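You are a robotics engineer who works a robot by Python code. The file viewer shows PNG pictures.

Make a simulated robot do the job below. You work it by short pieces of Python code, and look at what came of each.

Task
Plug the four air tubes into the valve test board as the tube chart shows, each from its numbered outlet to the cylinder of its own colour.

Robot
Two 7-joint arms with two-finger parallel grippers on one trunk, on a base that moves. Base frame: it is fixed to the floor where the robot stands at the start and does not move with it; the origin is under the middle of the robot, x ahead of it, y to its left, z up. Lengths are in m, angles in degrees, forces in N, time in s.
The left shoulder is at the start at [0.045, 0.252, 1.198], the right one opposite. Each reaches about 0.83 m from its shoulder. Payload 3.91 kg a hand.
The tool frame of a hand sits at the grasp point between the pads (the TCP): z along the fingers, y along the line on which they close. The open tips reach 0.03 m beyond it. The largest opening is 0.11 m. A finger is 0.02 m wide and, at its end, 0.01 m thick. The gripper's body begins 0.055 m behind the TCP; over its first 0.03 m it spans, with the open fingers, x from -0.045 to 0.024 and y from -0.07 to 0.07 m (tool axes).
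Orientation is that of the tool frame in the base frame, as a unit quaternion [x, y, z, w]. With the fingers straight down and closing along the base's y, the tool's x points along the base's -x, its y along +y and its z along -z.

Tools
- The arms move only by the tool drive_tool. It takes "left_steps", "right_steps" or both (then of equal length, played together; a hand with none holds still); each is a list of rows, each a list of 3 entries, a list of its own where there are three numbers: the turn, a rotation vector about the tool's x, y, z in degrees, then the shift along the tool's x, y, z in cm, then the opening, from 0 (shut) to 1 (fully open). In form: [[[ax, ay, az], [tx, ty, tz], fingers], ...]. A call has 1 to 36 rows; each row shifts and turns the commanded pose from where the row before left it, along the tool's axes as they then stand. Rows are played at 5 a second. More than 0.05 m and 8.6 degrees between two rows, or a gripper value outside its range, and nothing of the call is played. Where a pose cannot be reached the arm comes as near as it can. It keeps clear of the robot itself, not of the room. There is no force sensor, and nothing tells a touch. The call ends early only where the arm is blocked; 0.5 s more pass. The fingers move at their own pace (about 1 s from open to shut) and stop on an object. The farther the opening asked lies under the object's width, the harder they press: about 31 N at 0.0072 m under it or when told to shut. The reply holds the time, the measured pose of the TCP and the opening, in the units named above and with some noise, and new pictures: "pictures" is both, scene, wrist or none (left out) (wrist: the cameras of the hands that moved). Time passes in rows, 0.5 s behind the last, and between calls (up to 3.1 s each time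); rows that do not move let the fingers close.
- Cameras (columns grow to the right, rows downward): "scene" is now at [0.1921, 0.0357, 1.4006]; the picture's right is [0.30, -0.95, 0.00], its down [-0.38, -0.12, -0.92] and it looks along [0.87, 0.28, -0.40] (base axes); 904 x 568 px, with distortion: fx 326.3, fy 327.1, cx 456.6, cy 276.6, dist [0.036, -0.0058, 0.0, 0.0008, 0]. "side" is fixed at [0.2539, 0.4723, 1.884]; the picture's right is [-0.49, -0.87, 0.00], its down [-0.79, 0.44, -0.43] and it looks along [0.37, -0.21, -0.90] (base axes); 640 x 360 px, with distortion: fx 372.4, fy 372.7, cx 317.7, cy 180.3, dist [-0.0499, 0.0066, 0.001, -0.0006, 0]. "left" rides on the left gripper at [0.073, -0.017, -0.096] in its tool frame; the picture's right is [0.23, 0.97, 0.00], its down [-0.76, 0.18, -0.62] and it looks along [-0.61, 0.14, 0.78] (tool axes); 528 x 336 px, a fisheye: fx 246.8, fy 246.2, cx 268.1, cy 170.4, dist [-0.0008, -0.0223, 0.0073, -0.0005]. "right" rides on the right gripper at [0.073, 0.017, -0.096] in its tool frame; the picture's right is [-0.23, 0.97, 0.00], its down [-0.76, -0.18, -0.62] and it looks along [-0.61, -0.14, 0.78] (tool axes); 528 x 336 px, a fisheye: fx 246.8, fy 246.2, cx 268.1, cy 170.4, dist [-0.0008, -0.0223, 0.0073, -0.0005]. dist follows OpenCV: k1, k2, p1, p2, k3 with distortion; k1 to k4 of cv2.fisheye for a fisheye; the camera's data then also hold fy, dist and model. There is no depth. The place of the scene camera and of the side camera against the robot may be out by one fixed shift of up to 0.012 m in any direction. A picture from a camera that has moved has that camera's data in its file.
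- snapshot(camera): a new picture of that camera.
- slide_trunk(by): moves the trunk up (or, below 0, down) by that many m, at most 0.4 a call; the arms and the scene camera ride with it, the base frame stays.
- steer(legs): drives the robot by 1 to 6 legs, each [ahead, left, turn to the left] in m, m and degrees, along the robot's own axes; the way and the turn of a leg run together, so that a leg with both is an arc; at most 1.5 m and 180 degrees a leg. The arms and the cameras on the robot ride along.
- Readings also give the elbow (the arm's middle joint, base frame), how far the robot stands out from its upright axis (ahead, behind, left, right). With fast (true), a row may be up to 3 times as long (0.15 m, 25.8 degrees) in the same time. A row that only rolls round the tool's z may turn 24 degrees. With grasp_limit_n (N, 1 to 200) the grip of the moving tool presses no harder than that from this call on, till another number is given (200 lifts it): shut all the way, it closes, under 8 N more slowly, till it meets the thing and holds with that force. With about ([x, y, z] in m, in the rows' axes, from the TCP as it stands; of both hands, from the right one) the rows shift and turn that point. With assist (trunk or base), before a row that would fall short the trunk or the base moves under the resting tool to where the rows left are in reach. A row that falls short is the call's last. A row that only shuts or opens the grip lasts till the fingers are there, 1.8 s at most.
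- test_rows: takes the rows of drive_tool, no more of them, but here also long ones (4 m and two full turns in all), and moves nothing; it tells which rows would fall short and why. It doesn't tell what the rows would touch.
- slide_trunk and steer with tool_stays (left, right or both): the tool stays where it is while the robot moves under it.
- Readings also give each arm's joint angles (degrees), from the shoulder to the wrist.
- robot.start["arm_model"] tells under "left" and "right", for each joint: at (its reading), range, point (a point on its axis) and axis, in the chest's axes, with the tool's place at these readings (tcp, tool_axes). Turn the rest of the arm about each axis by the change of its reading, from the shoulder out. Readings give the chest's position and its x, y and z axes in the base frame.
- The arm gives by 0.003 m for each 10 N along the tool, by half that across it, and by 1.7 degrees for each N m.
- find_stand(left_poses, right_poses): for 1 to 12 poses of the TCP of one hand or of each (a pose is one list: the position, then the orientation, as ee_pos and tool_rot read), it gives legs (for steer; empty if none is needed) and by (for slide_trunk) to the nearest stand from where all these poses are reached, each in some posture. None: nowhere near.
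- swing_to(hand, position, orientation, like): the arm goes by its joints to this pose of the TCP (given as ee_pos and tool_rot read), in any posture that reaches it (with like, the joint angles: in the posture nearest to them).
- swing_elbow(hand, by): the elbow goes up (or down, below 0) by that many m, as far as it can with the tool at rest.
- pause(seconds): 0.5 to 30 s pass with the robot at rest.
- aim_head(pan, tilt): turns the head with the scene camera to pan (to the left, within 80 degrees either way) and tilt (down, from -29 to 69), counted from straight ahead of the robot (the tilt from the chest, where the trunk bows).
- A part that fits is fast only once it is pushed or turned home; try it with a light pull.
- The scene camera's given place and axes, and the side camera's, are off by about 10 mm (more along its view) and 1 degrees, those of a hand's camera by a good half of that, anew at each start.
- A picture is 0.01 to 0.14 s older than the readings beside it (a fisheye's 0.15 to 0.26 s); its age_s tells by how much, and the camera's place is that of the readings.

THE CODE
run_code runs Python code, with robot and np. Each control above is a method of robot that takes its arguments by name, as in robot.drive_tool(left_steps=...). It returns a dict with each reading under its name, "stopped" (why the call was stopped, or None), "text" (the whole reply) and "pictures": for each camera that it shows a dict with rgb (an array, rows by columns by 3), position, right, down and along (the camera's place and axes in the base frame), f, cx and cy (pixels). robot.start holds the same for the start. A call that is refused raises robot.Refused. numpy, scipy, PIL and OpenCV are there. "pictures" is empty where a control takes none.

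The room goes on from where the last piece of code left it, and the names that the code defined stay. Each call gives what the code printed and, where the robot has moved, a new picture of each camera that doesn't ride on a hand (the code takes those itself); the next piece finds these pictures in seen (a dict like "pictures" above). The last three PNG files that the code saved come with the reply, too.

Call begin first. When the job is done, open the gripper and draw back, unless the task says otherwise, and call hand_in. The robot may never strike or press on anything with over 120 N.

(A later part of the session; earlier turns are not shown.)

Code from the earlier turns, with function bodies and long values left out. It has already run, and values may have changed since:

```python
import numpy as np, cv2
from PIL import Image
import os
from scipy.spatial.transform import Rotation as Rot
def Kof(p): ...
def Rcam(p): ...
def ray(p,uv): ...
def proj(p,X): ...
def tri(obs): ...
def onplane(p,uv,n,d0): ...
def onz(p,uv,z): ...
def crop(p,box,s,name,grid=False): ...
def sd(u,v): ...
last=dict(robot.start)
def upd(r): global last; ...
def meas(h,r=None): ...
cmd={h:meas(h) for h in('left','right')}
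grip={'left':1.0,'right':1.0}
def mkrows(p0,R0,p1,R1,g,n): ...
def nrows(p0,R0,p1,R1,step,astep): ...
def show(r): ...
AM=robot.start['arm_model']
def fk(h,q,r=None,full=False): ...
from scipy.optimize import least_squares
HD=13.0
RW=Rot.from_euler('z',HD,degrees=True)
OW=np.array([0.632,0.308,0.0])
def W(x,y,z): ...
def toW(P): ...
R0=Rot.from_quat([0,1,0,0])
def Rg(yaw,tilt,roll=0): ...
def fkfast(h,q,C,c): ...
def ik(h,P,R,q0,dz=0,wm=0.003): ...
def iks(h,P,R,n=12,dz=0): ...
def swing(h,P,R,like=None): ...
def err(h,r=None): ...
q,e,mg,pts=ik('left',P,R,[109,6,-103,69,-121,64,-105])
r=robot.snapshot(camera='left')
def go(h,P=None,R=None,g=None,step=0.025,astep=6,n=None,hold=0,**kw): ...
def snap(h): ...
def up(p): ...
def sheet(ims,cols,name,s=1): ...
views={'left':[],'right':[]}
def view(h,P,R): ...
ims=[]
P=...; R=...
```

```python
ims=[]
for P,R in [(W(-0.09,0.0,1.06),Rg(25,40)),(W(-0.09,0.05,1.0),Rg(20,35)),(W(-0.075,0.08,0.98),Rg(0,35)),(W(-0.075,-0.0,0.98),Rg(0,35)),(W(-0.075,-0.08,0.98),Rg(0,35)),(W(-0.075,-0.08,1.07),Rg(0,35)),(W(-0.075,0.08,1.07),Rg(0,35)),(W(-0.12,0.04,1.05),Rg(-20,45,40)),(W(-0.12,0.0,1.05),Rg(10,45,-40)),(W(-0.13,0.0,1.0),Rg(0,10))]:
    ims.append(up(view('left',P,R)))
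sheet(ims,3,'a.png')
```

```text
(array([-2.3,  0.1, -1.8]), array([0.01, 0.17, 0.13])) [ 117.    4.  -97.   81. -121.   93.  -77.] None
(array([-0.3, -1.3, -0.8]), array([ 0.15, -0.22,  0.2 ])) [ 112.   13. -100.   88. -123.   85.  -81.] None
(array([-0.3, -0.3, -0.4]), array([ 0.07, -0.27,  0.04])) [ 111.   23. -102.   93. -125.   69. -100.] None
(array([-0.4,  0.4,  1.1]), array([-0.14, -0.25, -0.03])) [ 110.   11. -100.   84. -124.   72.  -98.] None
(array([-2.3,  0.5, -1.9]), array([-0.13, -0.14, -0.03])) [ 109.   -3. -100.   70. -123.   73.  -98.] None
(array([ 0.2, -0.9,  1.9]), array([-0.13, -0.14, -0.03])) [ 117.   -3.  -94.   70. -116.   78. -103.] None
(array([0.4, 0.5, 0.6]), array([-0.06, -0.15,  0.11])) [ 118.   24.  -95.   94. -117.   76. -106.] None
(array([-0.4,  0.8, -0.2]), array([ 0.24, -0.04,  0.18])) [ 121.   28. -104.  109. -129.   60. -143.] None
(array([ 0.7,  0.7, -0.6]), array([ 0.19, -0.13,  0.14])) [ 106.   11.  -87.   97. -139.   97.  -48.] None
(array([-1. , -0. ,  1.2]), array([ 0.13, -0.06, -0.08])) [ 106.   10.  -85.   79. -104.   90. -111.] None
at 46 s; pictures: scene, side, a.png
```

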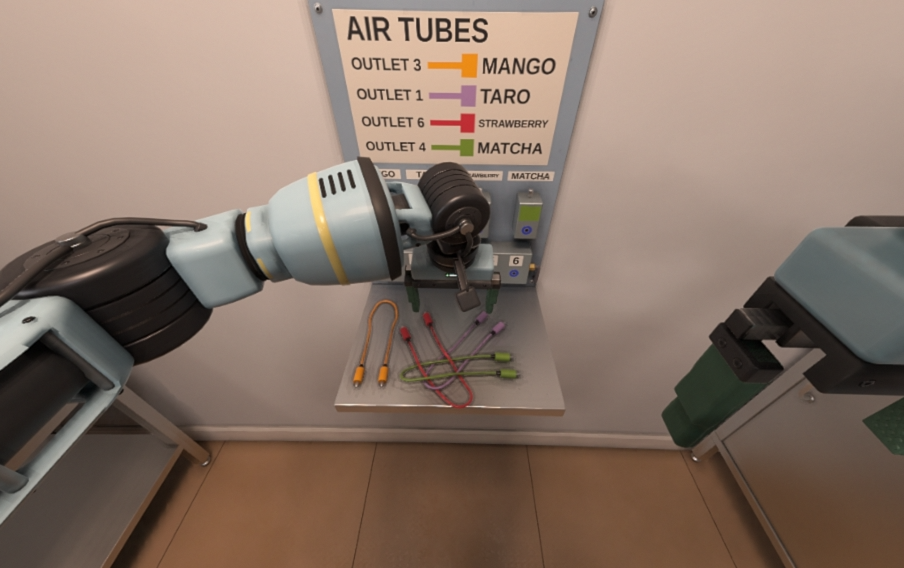

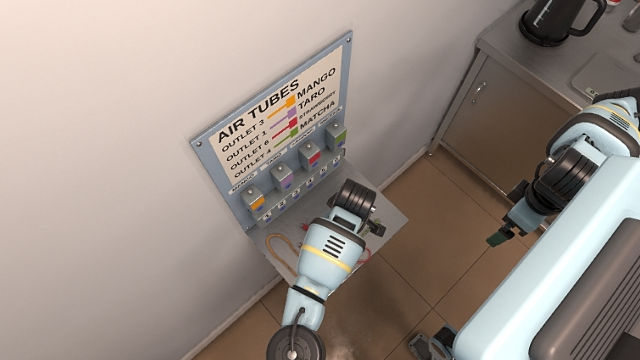

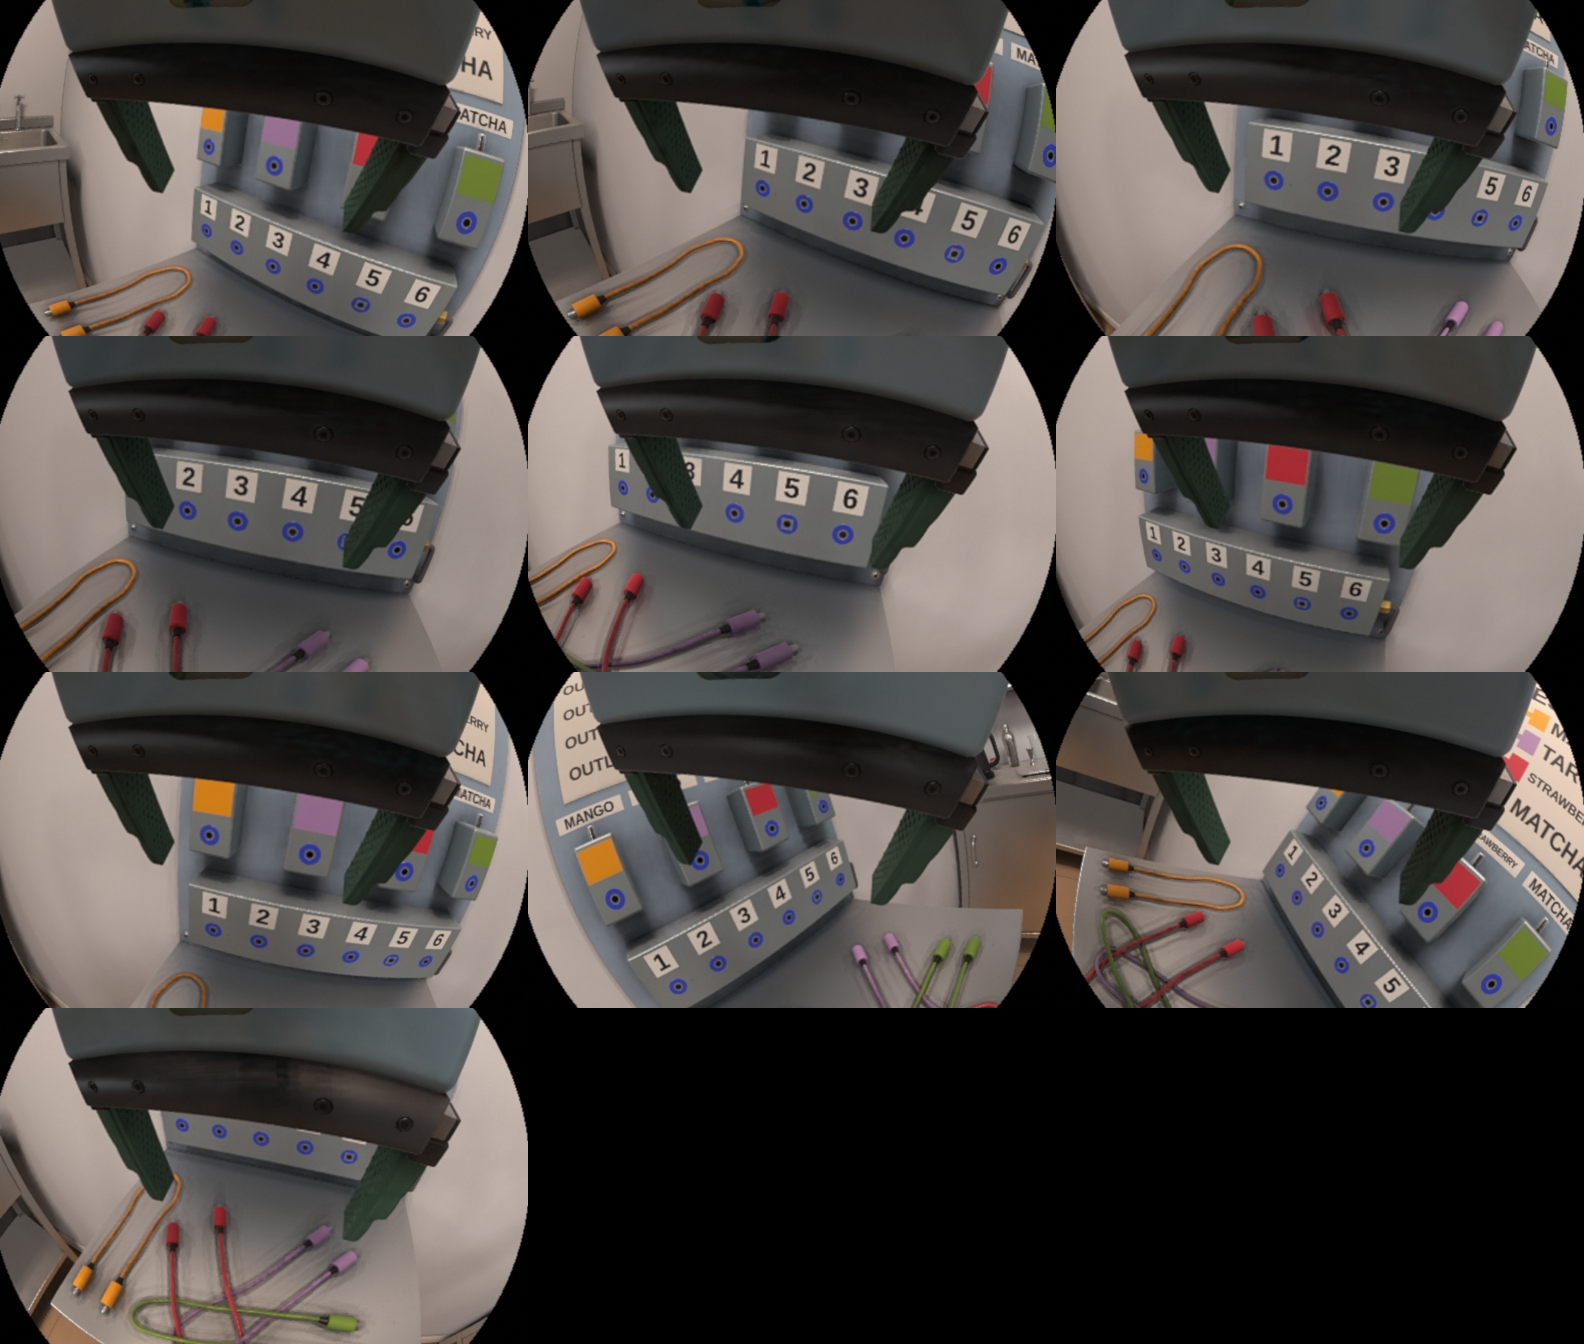

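```python
from scipy import ndimage as ndi
def rings(p):
    a=p['rgb'].astype(float); b=(a[...,2]-0.5*(a[...,0]+a[...,1]))/(a.sum(2)/3+15)
    b4=cv2.resize(b,None,fx=4,fy=4,interpolation=cv2.INTER_CUBIC)
    m=(b4>0.42).astype(np.uint8); out=[]
    cs,_=cv2.findContours(cv2.morphologyEx(m,cv2.MORPH_CLOSE,np.ones((5,5))),cv2.RETR_EXTERNAL,cv2.CHAIN_APPROX_NONE)
    for c in cs:
        if cv2.contourArea(c)<16*40: continue
        (x,y),(w,hh),an=cv2.fitEllipse(c); ar=cv2.contourArea(c)/(np.pi*w*hh/4)
        pts=c[:,0,:].astype(float)-[x,y]; ca,sa=np.cos(np.radians(an)),np.sin(np.radians(an))
        rr=np.hypot((pts[:,0]*ca+pts[:,1]*sa)/(w/2),(-pts[:,0]*sa+pts[:,1]*ca)/(hh/2))
        e=np.std(rr)*np.sqrt(w*hh)/8
        if e<0.3 and 0.93<ar<1.05: out.append(((x+0.5)/4-0.5,(y+0.5)/4-0.5,w/4,hh/4,e))
    return np.array(out).reshape(-1,5)
names=['1','2','3','4','5','6','orange','purple','red','green']
PORT={n:W(0,0.125-0.05*i,0.943) for i,n in enumerate(names[:6])}
PORT.update({n:W(0,0.135-0.09*i,1.044) for i,n in enumerate(names[6:])})
def match(p,tol=14):
    rg=rings(p);o={}
    if len(rg)==0: return o
    uv=proj(p,[PORT[n] for n in names])
    for k in rg:
        d=np.linalg.norm(uv-k[:2],axis=1);j=d.argmin()
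        if d[j]<tol: o[names[j]]=k[:2]
    return o
obs={'left':[match(v[0]) for v in views['left']]}
print([len(o) for o in obs['left']],[len(rings(v[0])) for v in views['left']])
def corr(p,d):
    q=dict(p);Rc=Rcam(p);q['position']=p['position']+Rc@d[3:6];M=Rc@cv2.Rodrigues(np.array(d[:3]))[0]
    q['right'],q['down'],q['along']=M[:,0],M[:,1],M[:,2];return q
def BA(h):
    V=views[h];O=obs[h];n=len(V)
    def f(x):
        d=x[:6];X=x[6:36].reshape(10,3);E=x[36:].reshape(n,6);res=[]
        for v,o,e in zip(V,O,E):
            if not o: continue
            q=corr(v[0],d+e);uv=proj(q,X)
            res+=[(uv[names.index(k)]-o[k])/0.2 for k in o]
        return np.r_[np.concatenate(res),(E/[.002,.002,.002,.0006,.0006,.0006]).ravel(),d/[.01,.01,.01,.005,.005,.005]]
    x0=np.r_[np.zeros(6),np.ravel([PORT[k] for k in names]),np.zeros(6*n)]
    s=least_squares(f,x0,loss='soft_l1',x_scale=0.001);cov=np.linalg.inv(s.jac.T@s.jac)
    return s,np.sqrt(np.diag(cov))
s,sg=BA('left');DC={'left':s.x[:6]}
print('d',np.degrees(s.x[:3]),s.x[3:6]*1000,'sig',np.degrees(sg[:3]),sg[3:6]*1000)
print(np.c_[toW(s.x[6:36].reshape(10,3)),sg[6:36].reshape(10,3)*1000])
E=s.x[36:].reshape(-1,6);print(np.degrees(E[:,:3]).std(0),E[:,3:].std(0)*1000,'rms px',0.2*np.sqrt(np.mean(s.fun[:-6-E.size]**2)))
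XL=s.x[6:36].reshape(10,3)
for v in views['left']:
    p,(P,R),(Pc,Rc)=v
    print(R.inv().apply(p['position']-P),Rc.inv().apply(p['position']-Pc),np.degrees((Rc.inv()*Rot.from_matrix(Rcam(p))).as_rotvec()))
```

```text
[8, 9, 8, 9, 6, 10, 9, 6, 6, 4, 4, 9, 9, 9, 8, 5] [8, 9, 8, 9, 6, 10, 9, 6, 6, 4, 4, 9, 9, 9, 8, 5]
d [ 0.2906 -0.0907 -0.2704] [-3.3419  2.1524 -0.9855] sig [0.121  0.172  0.1887] [0.7248 1.4891 1.2077]
[[ 0.0094  0.1265  0.9351  1.1033  0.8102  1.8122]
 [ 0.0093  0.0766  0.9353  1.0456  0.7589  1.7774]
 [ 0.0093  0.0267  0.9354  1.0292  0.7537  1.7579]
 [ 0.0092 -0.0232  0.9356  1.0599  0.7775  1.7517]
 [ 0.0092 -0.0731  0.9357  1.1413  0.8233  1.7576]
 [ 0.0091 -0.1229  0.9359  1.2659  0.8827  1.7777]
 [ 0.0095  0.1369  1.0399  1.2027  0.8174  1.777 ]
 [ 0.0096  0.0471  1.0401  1.0852  0.8056  1.7343]
 [ 0.0096 -0.0427  1.0404  1.1017  0.8752  1.7168]
 [ 0.009  -0.1325  1.0407  1.3335  0.9366  1.733 ]]
[0.0902 0.1072 0.3652] [0.6462 0.8961 0.5278] rms px 0.04982231569087611
[ 0.0722 -0.0186 -0.0954] [ 0.0722 -0.0172 -0.0956] [-32.7483 -25.8099  73.6764]
[ 0.0713 -0.0153 -0.0963] [ 0.072  -0.0158 -0.0957] [-32.6384 -25.9339  73.666 ]
[ 0.0735 -0.0171 -0.0953] [ 0.0734 -0.017  -0.0965] [-32.796  -25.6477  73.7075]
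[ 0.0732 -0.0169 -0.0962] [ 0.0735 -0.0169 -0.0959] [-32.73   -25.8767  73.5356]
[ 0.073  -0.0169 -0.0963] [ 0.072  -0.0168 -0.0953] [-32.5038 -26.0548  73.8863]
[ 0.0732 -0.0162 -0.0958] [ 0.0729 -0.0157 -0.0963] [-32.8062 -25.6248  73.6102]
[ 0.0705 -0.0175 -0.0952] [ 0.0729 -0.0168 -0.0953] [-32.6677 -25.6784  73.7298]
[ 0.0715 -0.0154 -0.0949] [ 0.073  -0.017  -0.0943] [-32.7886 -25.7488  73.666 ]
[ 0.073  -0.0162 -0.0964] [ 0.0739 -0.0166 -0.0958] [-32.6389 -25.9512  73.7378]
[ 0.0716 -0.0162 -0.0963] [ 0.0717 -0.0157 -0.0972] [-32.7017 -25.8667  73.6665]
[ 0.0717 -0.0165 -0.0958] [ 0.0749 -0.0158 -0.0954] [-32.6532 -25.8208  73.6806]
[ 0.0731 -0.0164 -0.0941] [ 0.0721 -0.0172 -0.0954] [-32.5756 -25.8897  73.6664]
[ 0.0727 -0.0153 -0.0935] [ 0.0723 -0.015  -0.0936] [-32.5208 -25.9288  73.5982]
[ 0.0744 -0.0151 -0.0942] [ 0.0749 -0.0153 -0.0948] [-32.4619 -25.654   73.8193]
[ 0.0715 -0.0167 -0.0969] [ 0.0715 -0.0164 -0.0955] [-32.7371 -25.914   73.7803]
[ 0.0711 -0.0166 -0.0961] [ 0.0719 -0.0167 -0.0974] [-32.6543 -25.746   73.8631]
at 46 s; pictures: none, as the robot has not moved
```

```python
print(s.status,s.nfev,s.cost)
print(np.c_[np.degrees(E[:,:3]),E[:,3:]*1000].round(2))
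BL={n:np.array([0,0.125-0.05*i,0]) for i,n in enumerate(names[:6])}
BL.update({n:np.array([0,0.135-0.09*i,0.105]) for i,n in enumerate(names[6:])})
def mkcam(p,P,Rm):
    q=dict(p);q['position']=np.array(P);q['right'],q['down'],q['along']=Rm[:,0],Rm[:,1],Rm[:,2];return q
def nomHE(h):
    V=views[h]
    t=np.mean([v[2][1].inv().apply(v[0]['position']-v[2][0]) for v in V],0)
    R=Rot.from_matrix([(v[2][1].inv()*Rot.from_matrix(Rcam(v[0]))).as_matrix() for v in V]).mean()
    return t,R
def BA2(h,idx=2,sr=.002,st=.0005):
    V=views[h];O=obs[h];n=len(V);t0,Rn=nomHE(h)
    def cam(v,x,e):
        P,R=v[idx];R=R*Rot.from_rotvec(e[:3]);P=P+R.apply(e[3:])
        return mkcam(v[0],P+R.apply(t0+x[3:6]),(R*Rn*Rot.from_rotvec(x[:3])).as_matrix())
    def board(x): return W(*x[6:9])+(RW*Rot.from_rotvec(x[9:12])).apply([BL[k]+[0,0,x[12]*(i>5)] for i,k in enumerate(names)])
    def f(x):
        X=board(x);E=x[13:].reshape(n,6);res=[]
        for v,o,e in zip(V,O,E):
            if not o: continue
            uv=proj(cam(v,x,e),X);res+=[(uv[names.index(k)]-o[k])/0.08 for k in o]
        return np.r_[np.concatenate(res),(E/[sr,sr,sr,st,st,st]).ravel(),x[:6]/[.01,.01,.01,.005,.005,.005],x[9:11]/0.0005]
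    x0=np.r_[np.zeros(6),0.009,0.002,0.936,0,0,0,0,np.zeros(6*n)]
    s=least_squares(f,x0,x_scale=0.001);sg=np.sqrt(np.diag(np.linalg.inv(s.jac.T@s.jac)));x=s.x
    print('cost',s.cost,'he rot',np.degrees(x[:3]),'t',(t0+x[3:6])*1000,'sig',sg[3:6]*1000)
    print('board',x[6:9],sg[6:9]*1000,np.degrees(x[9:12]),np.degrees(sg[11]),x[12])
    E=x[13:].reshape(n,6);print(np.c_[np.degrees(E[:,:3]),E[:,3:]*1000].round(2))
    return x,(t0+x[3:6],Rn*Rot.from_rotvec(x[:3])),board(x)
xL,HEl,XB=BA2('left')
```

```text
2 28 50.108632876752694
[[ 0.03  0.02  0.03 -0.11 -0.29  0.77]
 [ 0.12  0.05  0.03  0.02 -1.21  0.23]
 [ 0.04  0.    0.08  0.05 -0.12  0.22]
 [ 0.08  0.02  0.08  0.03 -0.48  0.5 ]
 [-0.03  0.05  0.02  0.49  0.25 -0.19]
 [ 0.04 -0.1  -0.09 -1.01 -0.33  0.44]
 [ 0.03  0.01 -0.08  1.05 -0.28 -0.08]
 [-0.    0.    0.03 -0.04 -0.11  0.18]
 [ 0.    0.11 -0.15  0.51  0.22  0.42]
 [ 0.11 -0.08  0.04 -0.57 -1.61 -0.38]
 [-0.07 -0.04 -0.   -1.32  0.5  -0.4 ]
 [-0.02 -0.01  0.02 -0.42  0.86 -0.4 ]
 [-0.04 -0.02 -0.01  0.87  0.49 -1.27]
 [-0.17 -0.02 -0.05 -0.78  0.74 -0.24]
 [-0.   -0.33  0.17  0.07 -0.22  0.42]
 [-0.24  0.2  -1.47  0.67  2.53 -0.88]]
cost 209.07615630164833 he rot [ 0.2986 -0.3718 -0.1059] t [ 71.631  -20.0284 -99.1824] sig [0.4101 0.4196 0.765 ]
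board [0.0085 0.0002 0.9359] [0.4348 0.395  0.7446] [-0.0153 -0.0005 -0.4207] 0.09375681031329322 9.124956124579153e-05
[[-0.16 -0.04  0.03 -0.98 -0.32  0.85]
 [-0.07  0.05  0.01 -0.23  0.21  0.94]
 [-0.24  0.25  0.08  0.33 -0.19 -0.62]
 [-0.07  0.11 -0.02  1.19 -0.52  0.29]
 [ 0.1  -0.04  0.33 -1.22 -0.57  0.47]
 [-0.02  0.08 -0.13 -0.35 -0.22 -0.18]
 [ 0.07  0.   -0.03  1.4   1.36  0.36]
 [-0.18  0.01  0.04  0.09  0.07  1.42]
 [ 0.06  0.01 -0.04  0.29  0.56  0.25]
 [-0.01  0.02  0.1   0.54 -0.51 -0.6 ]
 [-0.07  0.13  0.03  1.87 -1.06 -0.38]
 [ 0.06  0.01  0.09 -0.65 -1.82 -0.8 ]
 [ 0.1  -0.11 -0.   -0.2   1.57  0.68]
 [-0.15  0.06  0.04  0.22 -0.03  0.51]
 [ 0.19 -0.06  0.51 -1.13  0.18  0.24]
 [ 0.41 -0.49 -1.04 -1.19  1.25 -3.48]]
at 46 s; pictures: none, as the robot has not moved
```

```python
def camof(h,p,pose,he=None):
    t,Rh=he or HE[h];P,R=pose
    return mkcam(p,P+R.apply(t),(R*Rh).as_matrix())
HE={'left':HEl}
for i in (14,15,10,4):
    v=views['left'][i];c=camof('left',v[0],v[2]);uv=proj(c,XB)
    print(i,v[0]['age_s'],{k:(np.round(o,1),np.round(uv[names.index(k)]-o,2)) for k,o in obs['left'][i].items()})
print(rings(views['left'][15][0]))
p=snap('left');print(rings(p))
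crop(up(p),(140,60,440,336),4,'a.png')
```

```text
14 0.217 {'orange': (array([262.2, 204.4]), array([-1.49,  0.41])), 'purple': (array([216.8, 159.2]), array([-0.89,  0.53])), '1': (array([303.3, 137. ]), array([-1.36,  0.83])), '2': (array([286.3, 109.6]), array([-1.01,  0.9 ])), 'red': (array([155.6,  95.3]), array([-0.28,  0.36])), '3': (array([265.8,  77.7]), array([-0.66,  0.93])), '4': (array([241.8,  42.3]), array([-0.24,  0.84])), 'green': (array([92. , 23.5]), array([ 0.06, -0.27]))}
15 0.242 {'1': (array([345.3, 218.2]), array([2.98, 2.24])), '2': (array([308.2, 212.1]), array([2.55, 3.21])), '3': (array([266.4, 204.7]), array([2.19, 4.15])), '4': (array([222.3, 196. ]), array([1.63, 5.08])), '5': (array([178.4, 186.6]), array([1.34, 5.9 ]))}
10 0.23 {'1': (array([432.3, 183.7]), array([ 0.58, -1.04])), '4': (array([320.9, 158.3]), array([-0.15, -1.74])), '5': (array([268.3, 147.6]), array([-0.53, -1.96])), '6': (array([212.7, 136.9]), array([-0.96, -2.09]))}
4 0.23 {'6': (array([221.3, 139.3]), array([-1.16,  0.34])), '5': (array([254.6, 136.4]), array([-1.24,  0.51])), '4': (array([293.5, 133.7]), array([-1.38,  0.65])), '3': (array([337.1, 131.1]), array([-1.48,  0.9 ])), '2': (array([383.3, 129.4]), array([-1.64,  1.06])), '1': (array([428.7, 128.5]), array([-1.79,  1.27]))}
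[[345.3335 218.2396  10.8355  14.3269   0.0896]
 [308.1584 212.1177  12.2641  15.3722   0.0942]
 [266.3932 204.6703  13.334   16.2691   0.1127]
 [222.3276 196.0069  13.88    16.5267   0.084 ]
 [178.3633 186.6407  13.3939  16.0801   0.1111]]
[[345.3347 218.2313  10.7957  14.3508   0.0814]
 [308.1626 212.1015  12.2826  15.3458   0.1001]
 [266.3906 204.6678  13.3629  16.2824   0.1113]
 [222.3083 196.      13.8788  16.5524   0.0858]
 [178.3665 186.6492  13.3951  16.0809   0.1005]]
at 46 s; pictures: a.png
```

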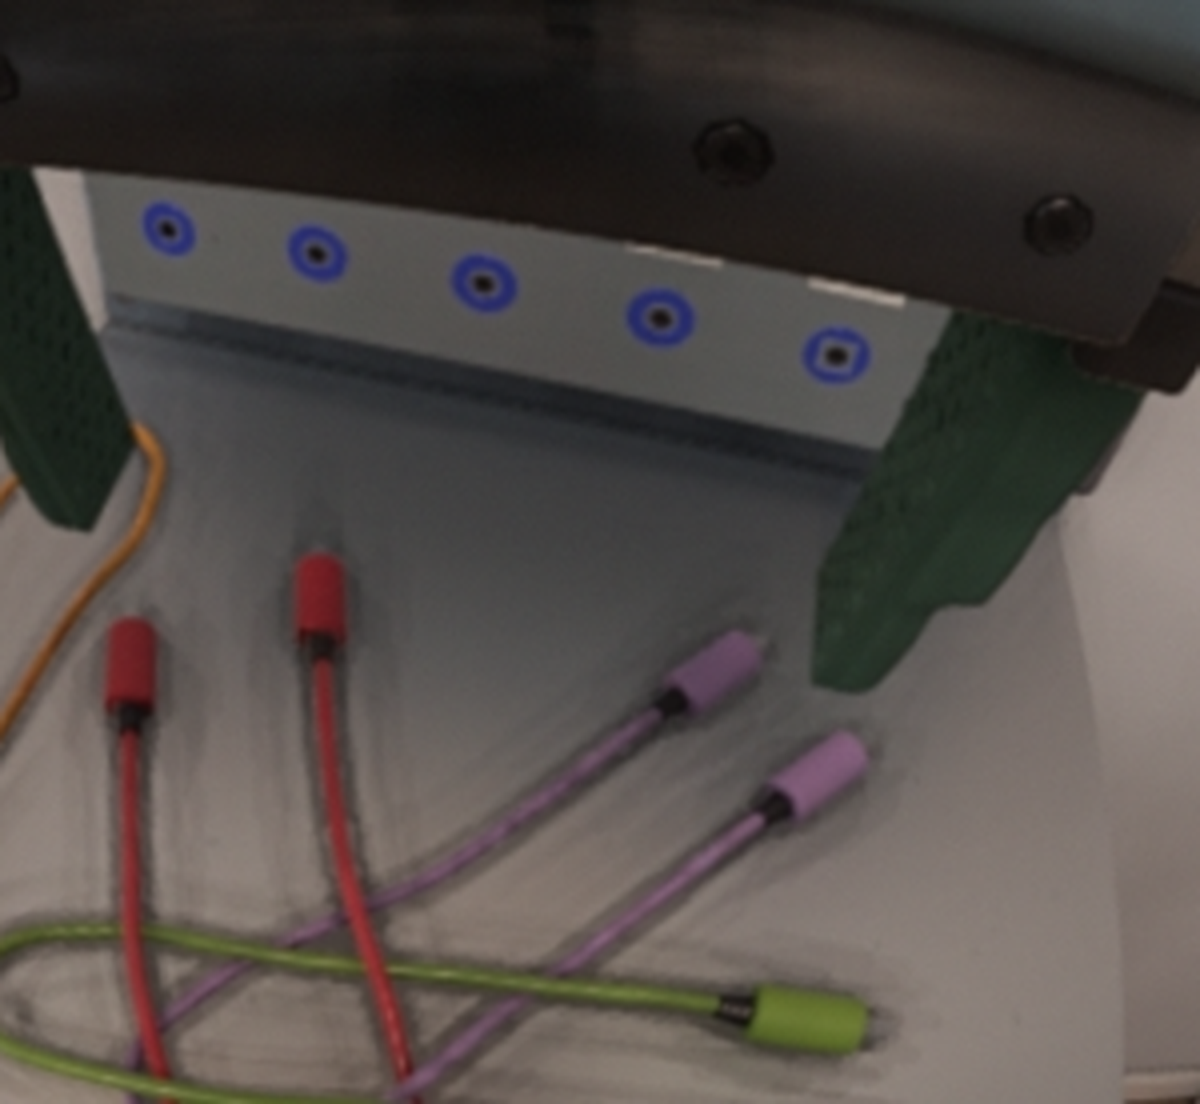

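```python
OW=W(xL[6],xL[7],0); HD=13+np.degrees(xL[11]); RW=Rot.from_euler('z',HD,degrees=True); ZP=xL[8]
PORT={k:W(*(BL[k]+[0,0,ZP])) for k in names}
print(OW,HD,ZP,np.abs(np.array([PORT[k] for k in names])-XB).max())
def pnp(h,p,pose=None,sr=.005,st=.0012,verbose=False):
    pose=pose or cmd[h]; c0=camof(h,p,pose); o=match(c0,10)
    if not o: c0['n']=0;c0['tool']=pose;return c0
    X=np.array([PORT[k] for k in o]);U=np.array(list(o.values()))
    def ps(e):
        R=pose[1]*Rot.from_rotvec(e[:3]);return pose[0]+R.apply(e[3:]),R
    def f(e): return np.r_[((proj(camof(h,p,ps(e)),X)-U)/0.08).ravel(),e/[sr,sr,sr,st,st,st]]
    s=least_squares(f,np.zeros(6),x_scale=0.001)
    c=camof(h,p,ps(s.x));c['n']=len(o);c['tool']=ps(s.x)
    if verbose: print('pnp',h,list(o),'rms',round(0.08*np.sqrt(np.mean(s.fun[:-6]**2)),2),'rot',np.degrees(s.x[:3]).round(2),'dP(W)',(RW.inv().apply(ps(s.x)[0]-pose[0])*1000).round(2))
    return c
def look(h,verbose=True): return pnp(h,snap(h),verbose=verbose)
pv=[]
for P,R in [(W(-0.12,0.02,0.94),Rg(0,15)),(W(-0.13,-0.06,0.935),Rg(-50,15)),(W(-0.17,-0.06,0.935),Rg(-70,0)),(W(-0.21,0.10,0.935),Rg(0,10)),(W(-0.19,0.09,0.935),Rg(-60,5))]:
    go('left',P,R,hold=1);pv.append(look('left'))
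sheet([up(p) for p in pv],2,'a.png',1.5)
```

```text
[0.6402 0.3101 0.    ] 12.579253597409958 0.9358936633469561 0.00012727866965955847
pnp left ['3', '2'] rms 0.02 rot [-0.12  0.01 -0.77] dP(W) [-2.4   3.4  -0.54]
at 56 s; pictures: scene, side, a.png
```

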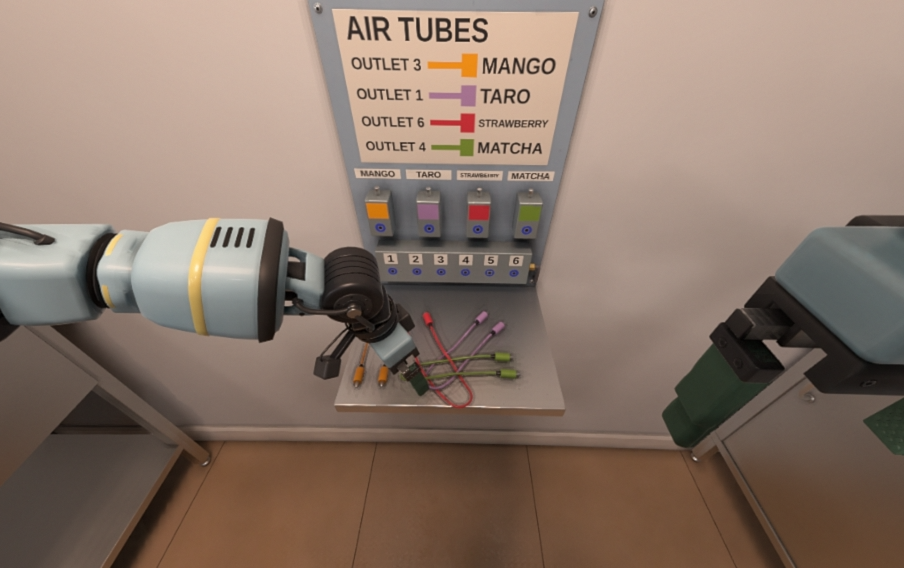

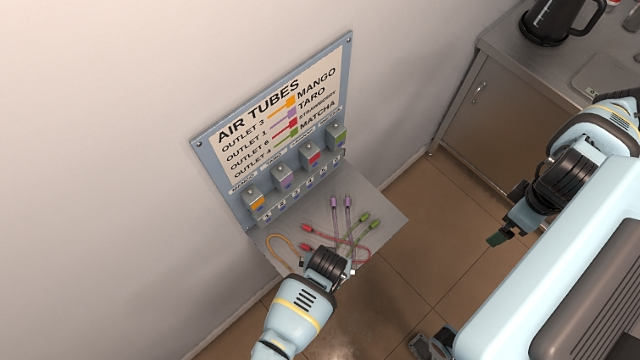

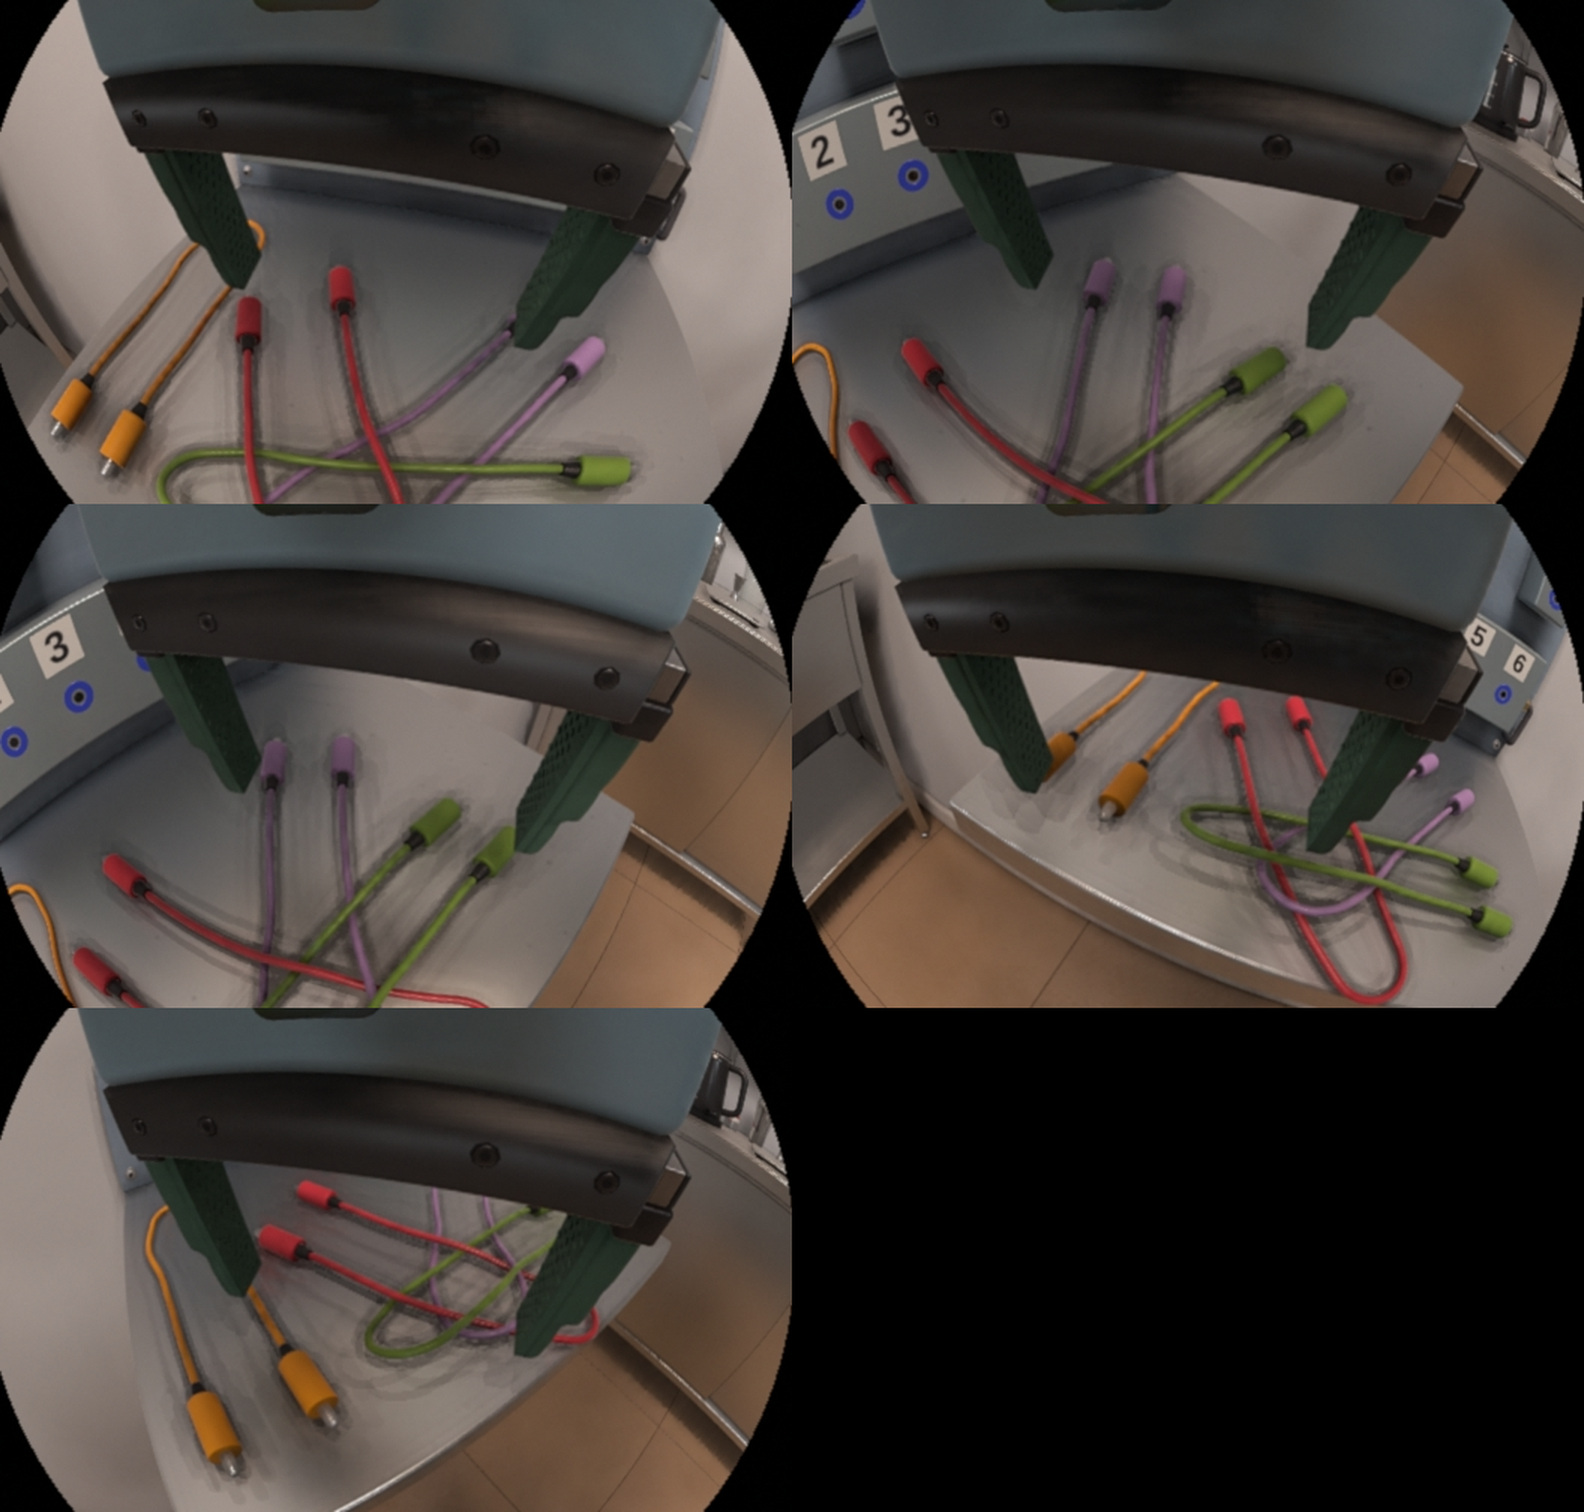

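```python
for c in pv:
    rg=rings(c);uv=proj(c,[PORT[k] for k in names])
    print(rg.round(1));
    for k in rg:
        d=np.linalg.norm(uv-k[:2],axis=1);j=d.argmin();print(names[j],uv[j]-k[:2])
show(last);print(err('left'))
crop(up(pv[4]),(100,200,260,330),7,'a.png')
```

```text
[]
[[446.7 218.4  19.8  21.1   0.1]
 [495.6 199.3  18.   20.1   0.1]]
3 [-0.0174  0.0024]
2 [ 0.0325 -0.0119]
[[432.4 229.1   5.4  11.7   0.2]
 [474.9 206.9  18.7  21.1   0.1]
 [518.1 176.9  18.   19.7   0.2]]
4 [27.7565 -3.7615]
4 [-14.7896  18.3842]
3 [-17.4498  11.1588]
[[ 53.3 208.6  10.5  12.7   0.1]]
6 [19.9818 30.0753]
[]
stopped: None
left [0.4304, 0.3507, 0.9162] [0.316, 0.942, -0.038, 0.103] w 0.1098 q [114.1, 29.1, -111.4, 101.6, -95.3, 58.6, -156.0] el [0.2239, 0.6105, 1.2052]
right [0.2775, 0.0181, 1.201] [-0.113, 0.994, 0.0, 0.002] w 0.1099 q [131.9, 50.6, -68.7, 134.9, 127.9, -105.2, 92.3] el [0.3324, -0.2698, 1.2927]
(array([ -6. ,  -4.6, -18.8]), array([-6.44, -4.08, 10.3 ]))
at 56 s; pictures: a.png
```

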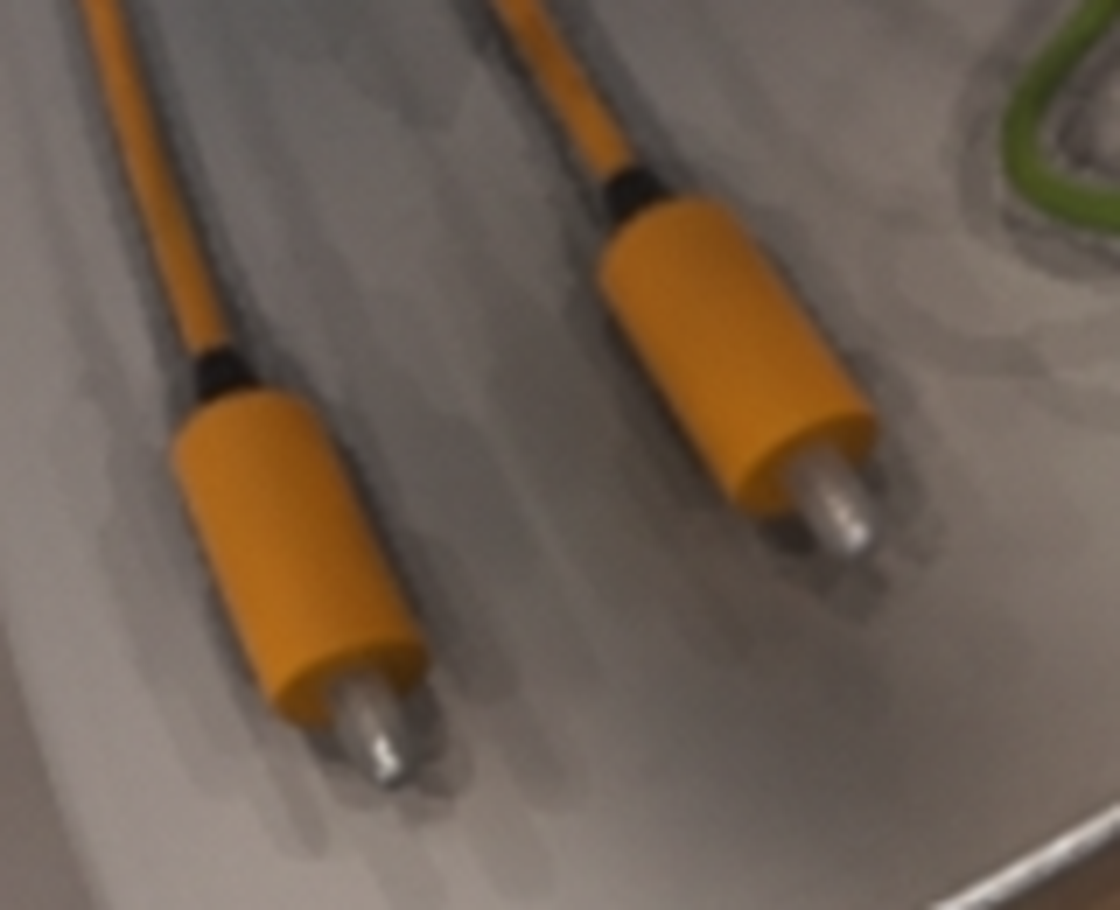

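```python
print(last['text'])
for c in pv: print(toW(c['tool'][0]))
print(open('now.json').read()[:1500])
print(os.listdir('pics')[-10:])
```

```text
time: 56.1
left_ee_pos: [0.4304, 0.3507, 0.9162]
left_tool_rot: [0.316, 0.942, -0.038, 0.103]
left_width: 0.1098
left_joint angles: [114.1, 29.1, -111.4, 101.6, -95.3, 58.6, -156.0]
left_elbow: [0.2239, 0.6105, 1.2052]
right_ee_pos: [0.2775, 0.0181, 1.201]
right_tool_rot: [-0.113, 0.994, 0.0, 0.002]
right_width: 0.1099
right_joint angles: [131.9, 50.6, -68.7, 134.9, 127.9, -105.2, 92.3]
right_elbow: [0.3324, -0.2698, 1.2927]
left joints allow a turn about the tool's z of: [10.0, -330.0]
trunk travel left (down, up): [-0.453, 0.061]
robot x, y, heading: [-0.0255, 0.1469, 12.9]
stands out: [0.554, 0.28, 0.462, 0.564]
chest position: [-0.0032, 0.1587, 1.204]
chest axes: [[0.915, 0.2102, -0.3445], [-0.2239, 0.9746, 0.0], [0.3357, 0.0771, 0.9388]]
head pan, tilt: [-0.1, 42.0]
[-0.12  0.02  0.94]
[-0.1324 -0.0566  0.9345]
[-0.17  -0.06   0.935]
[-0.21   0.1    0.935]
[-0.19   0.09   0.935]
{"scene": "pics/062_scene", "side": "pics/062_side"}
['022_left.png', '008_scene.json', '059_left.json', '026_left.png', '013_side.png', '001_scene.json', '000_right.json', '000_side.png', '012_scene.json', '061_left.png']
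at 56 s; pictures: none, as the robot has not moved
```

```python
import json,glob
fs=sorted(glob.glob('pics/*_left.json'))[-7:]
t0,Rn=nomHE('left')
for f in fs:
    j=json.load(open(f))
    if f==fs[0]: print(j)
    Rc=Rot.from_matrix(np.array([j['right'],j['down'],j['along']]).T);R=Rc*Rn.inv();P=np.array(j['position'])-R.apply(t0)
    print(f,toW(P),(RW.inv()*R*R0.inv()).as_euler('ZYX',degrees=True).round(1))
print(mkrows(W(-0.17,-0.06,0.935),Rg(-70,0),W(-0.21,0.10,0.935),Rg(0,10),1,nrows(W(-0.17,-0.06,0.935),Rg(-70,0),W(-0.21,0.10,0.935),Rg(0,10),.025,6))[:2])
```

```text
{'position': [0.4236, 0.2427, 1.0834], 'right': [-0.4366, 0.8989, -0.0367], 'down': [0.5857, 0.3149, 0.7469], 'along': [0.683, 0.3045, -0.6639], 'f': 246.8, 'cx': 268.1, 'cy': 170.4, 'fy': 246.2, 'dist': [-0.0008, -0.0223, 0.0073, -0.0005], 'model': 'fisheye', 'age_s': 0.242}
pics/049_left.json [-0.138  -0.0016  1.0018] [ 0.3 -9.9  0.1]
pics/051_left.json [-0.138  -0.0016  1.0018] [ 0.3 -9.9  0.1]
pics/053_left.json [-0.1207  0.018   0.9403] [ -0.2 -15.    0.2]
pics/055_left.json [-0.1295 -0.0609  0.9348] [-50.3 -14.8   0. ]
pics/057_left.json [-0.149  -0.0574  0.935 ] [-59.7  -7.5   0.8]
pics/059_left.json [-0.2177  0.0918  0.9146] [ 11.9 -13.1  -7.1]
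pics/061_left.json [-0.1953  0.0857  0.9169] [-49.6 -12.3  -0.6]
[[[-0.5089864014638925, -0.7269079147094997, -5.817741190126576], [1.3669302088231006, 0.1427959841722569, 0.0], 1.0], [[-0.5089864014638925, -0.7269079147094996, -5.817741190126576], [1.345314081713925, 0.2806842898581412, -0.015337531024841889], 1.0]]
at 56 s; pictures: none, as the robot has not moved
```

```python
class Short(Exception): pass
def extra(r):
    keys=('time:','left_','right_','trunk travel','robot x','stands out','chest ','head pan','left joints allow','right joints allow')
    return [l for l in r['text'].split('\n') if not l.startswith(keys)]
def go(h,P=None,R=None,g=None,step=0.025,astep=6,n=None,hold=0,tol=0.005,test=True,**kw):
    p0,Rr=cmd[h]
    P=p0 if P is None else np.array(P,float); R=Rr if R is None else R
    if g is not None: grip[h]=g
    n=n or nrows(p0,Rr,P,R,step,astep)
    rows=mkrows(p0,Rr,P,R,grip[h],n)+[[[0,0,0],[0,0,0],float(grip[h])]]*hold
    assert len(rows)<=36
    if test and n>1:
        t=robot.test_rows(**{h+'_steps':rows})['text']
        if 'every row is in reach' not in t: print(t); raise Short('test')
    r=upd(robot.drive_tool(**{h+'_steps':rows},**kw))
    cmd[h]=(P,R); e=err(h); x=extra(r)
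    if x: print('NOTE',x)
    if r['stopped'] or np.linalg.norm(e[0])>tol*1000 or np.linalg.norm(e[1])>2.0:
        print('STOP/DEV',r['stopped'],e); cmd[h]=meas(h); raise Short('dev')
    return r
cmd['left']=meas('left')
r=go('left',cmd['left'][0]+[0,0,0.08]); print(err('left'))
r=go('left',W(-0.2,0.06,1.02),Rg(0,30),hold=1); print(err('left'))
c=look('left'); sheet([up(c)],1,'a.png',2)
a=np.asarray(Image.open('pics/'+sorted(f for f in os.listdir('pics') if f.endswith('_side.png'))[0]).convert('RGB'))
```

```text
(array([ 2. ,  0.3, -0.2]), array([0.02, 0.27, 0.12]))
(array([0.2, 0.3, 0.4]), array([-0.02, -0.22,  0.27]))
pnp left ['1', '2', '3', '4'] rms 0.1 rot [0.05 0.64 2.08] dP(W) [ 1.2  -3.22 -3.7 ]
at 59 s; pictures: scene, side, a.png
```

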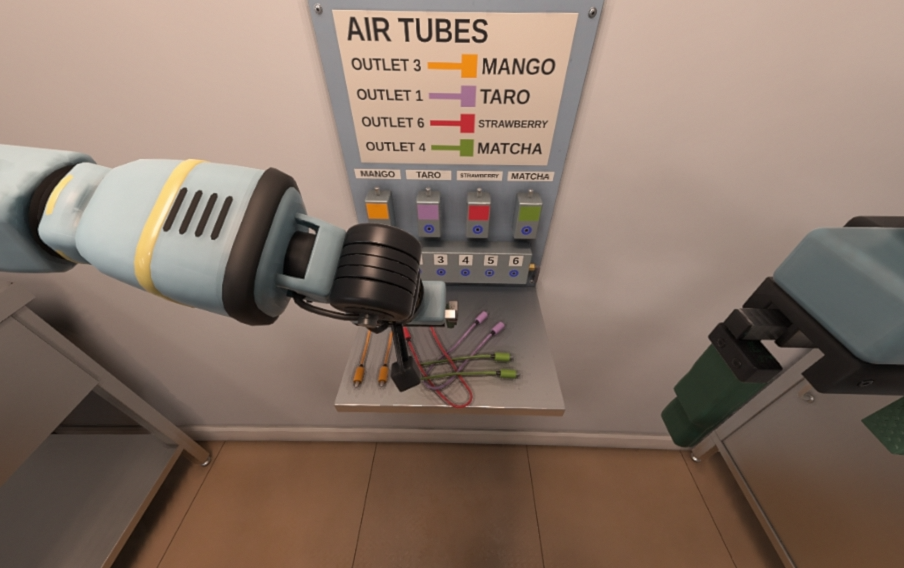

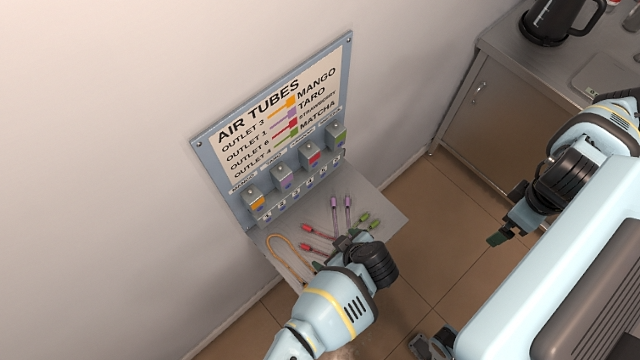

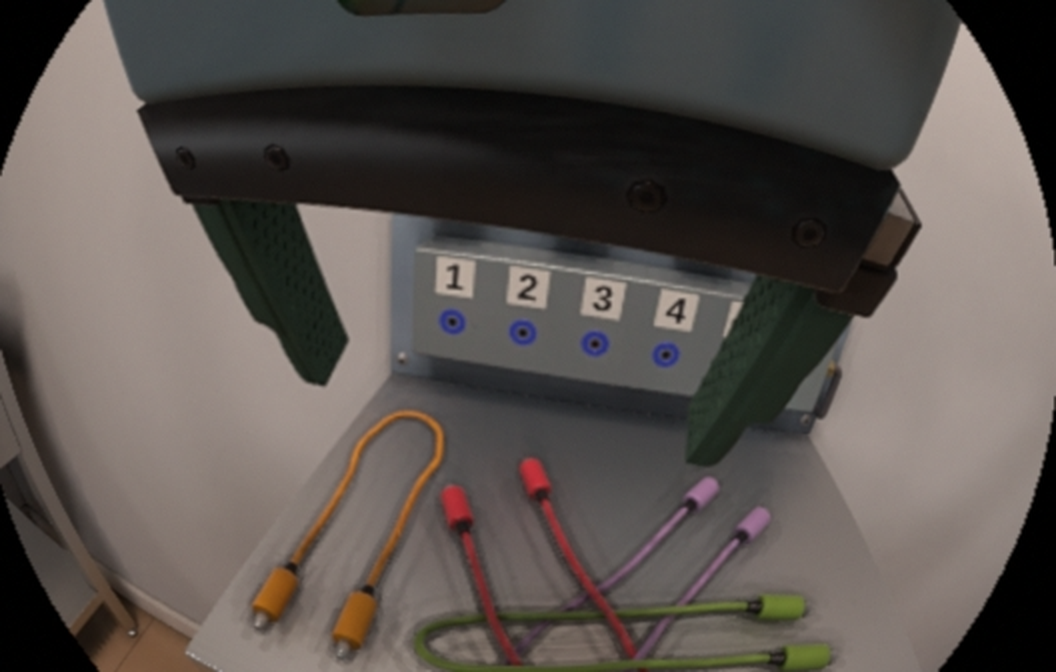

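```python
uv=proj(camof('left',c,cmd['left']),[PORT[k] for k in names]);print(uv[:4],rings(c)[:,:2])
P1,R1=W(-0.14,0.03,1.08),Rg(0,40)
def chk():
    p=snap('left');c=pnp('left',p,verbose=True);print('   meas-cmd',err('left'),'q',last['left_joint angles']);views['left'].append((p,meas('left'),cmd['left']));return c
go('left',P1,R1,hold=1);chk()
go('left',P1,Rg(0,40,25));go('left',P1,R1,hold=1);chk()
go('left',P1,Rg(0,40,-25));go('left',P1,R1,hold=1);chk()
go('left',P1+[0,0,0.04],R1);go('left',P1,R1,hold=1);chk()
go('left',P1-[0,0,0.04],R1);go('left',P1,R1,hold=1);chk()
go('left',W(-0.2,0.06,1.02),Rg(0,30),hold=1);c=chk()
```

```text
[[295.3273 171.1828]
 [260.7185 164.7008]
 [225.0573 158.0833]
 [189.8599 151.6148]] [[301.2845 174.5742]
 [266.0325 169.1722]
 [229.9275 163.6702]
 [194.5548 158.0993]]
pnp left ['orange', 'purple', 'red', 'green', '1', '2', '3', '4', '5', '6'] rms 0.02 rot [-0.35  1.02 -0.16] dP(W) [-1.53  1.94 -2.99]
   meas-cmd (array([ 3. , -0.3,  1.8]), array([0.03, 0.21, 0.5 ])) q [128.6, 18.0, -106.0, 103.8, -116.0, 74.4, -87.6]
pnp left ['orange', 'purple', 'red', 'green', '1', '2', '3', '4', '5', '6'] rms 0.03 rot [-0.07  0.32  0.08] dP(W) [2.23 0.3  0.61]
   meas-cmd (array([1.8, 0.2, 1.2]), array([0.02, 0.36, 0.24])) q [130.0, 18.0, -106.5, 104.3, -115.4, 74.0, -87.4]
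pnp left ['orange', 'purple', 'red', 'green', '1', '2', '3', '4', '5', '6'] rms 0.03 rot [-0.11  0.32 -0.03] dP(W) [ 1.97 -0.1   0.28]
   meas-cmd (array([1.7, 0.4, 1.3]), array([-0.11,  0.22,  0.21])) q [129.5, 18.2, -106.0, 104.4, -115.6, 74.3, -87.5]
pnp left ['orange', 'purple', 'green', '1', '2', '3', '4', '5', '6'] rms 0.04 rot [-0.18  0.28 -0.12] dP(W) [ 2.08  0.38 10.83]
   meas-cmd (array([ 1.9,  0.5, -0.6]), array([-0.15,  0.23,  0.32])) q [128.5, 18.2, -106.2, 104.1, -116.2, 74.0, -87.4]
pnp left ['orange', 'purple', 'red', 'green', '1', '2', '3', '4', '5', '6'] rms 0.03 rot [-0.04  0.38 -0.09] dP(W) [ 1.05 -0.15 -5.3 ]
   meas-cmd (array([-0.3,  0.5,  0.3]), array([-0.15,  0.23,  0.32])) q [128.6, 18.0, -106.7, 104.2, -116.0, 73.7, -87.1]
pnp left ['1', '2', '3', '4'] rms 0.03 rot [ 0.12  0.12 -0.12] dP(W) [ 1.55  0.27 -1.28]
   meas-cmd (array([ 1.5, -0.3, -1.6]), array([-0.12, -0.18,  0.22])) q [124.3, 23.7, -108.6, 114.6, -114.1, 74.1, -83.3]
at 71 s; pictures: scene, side
```

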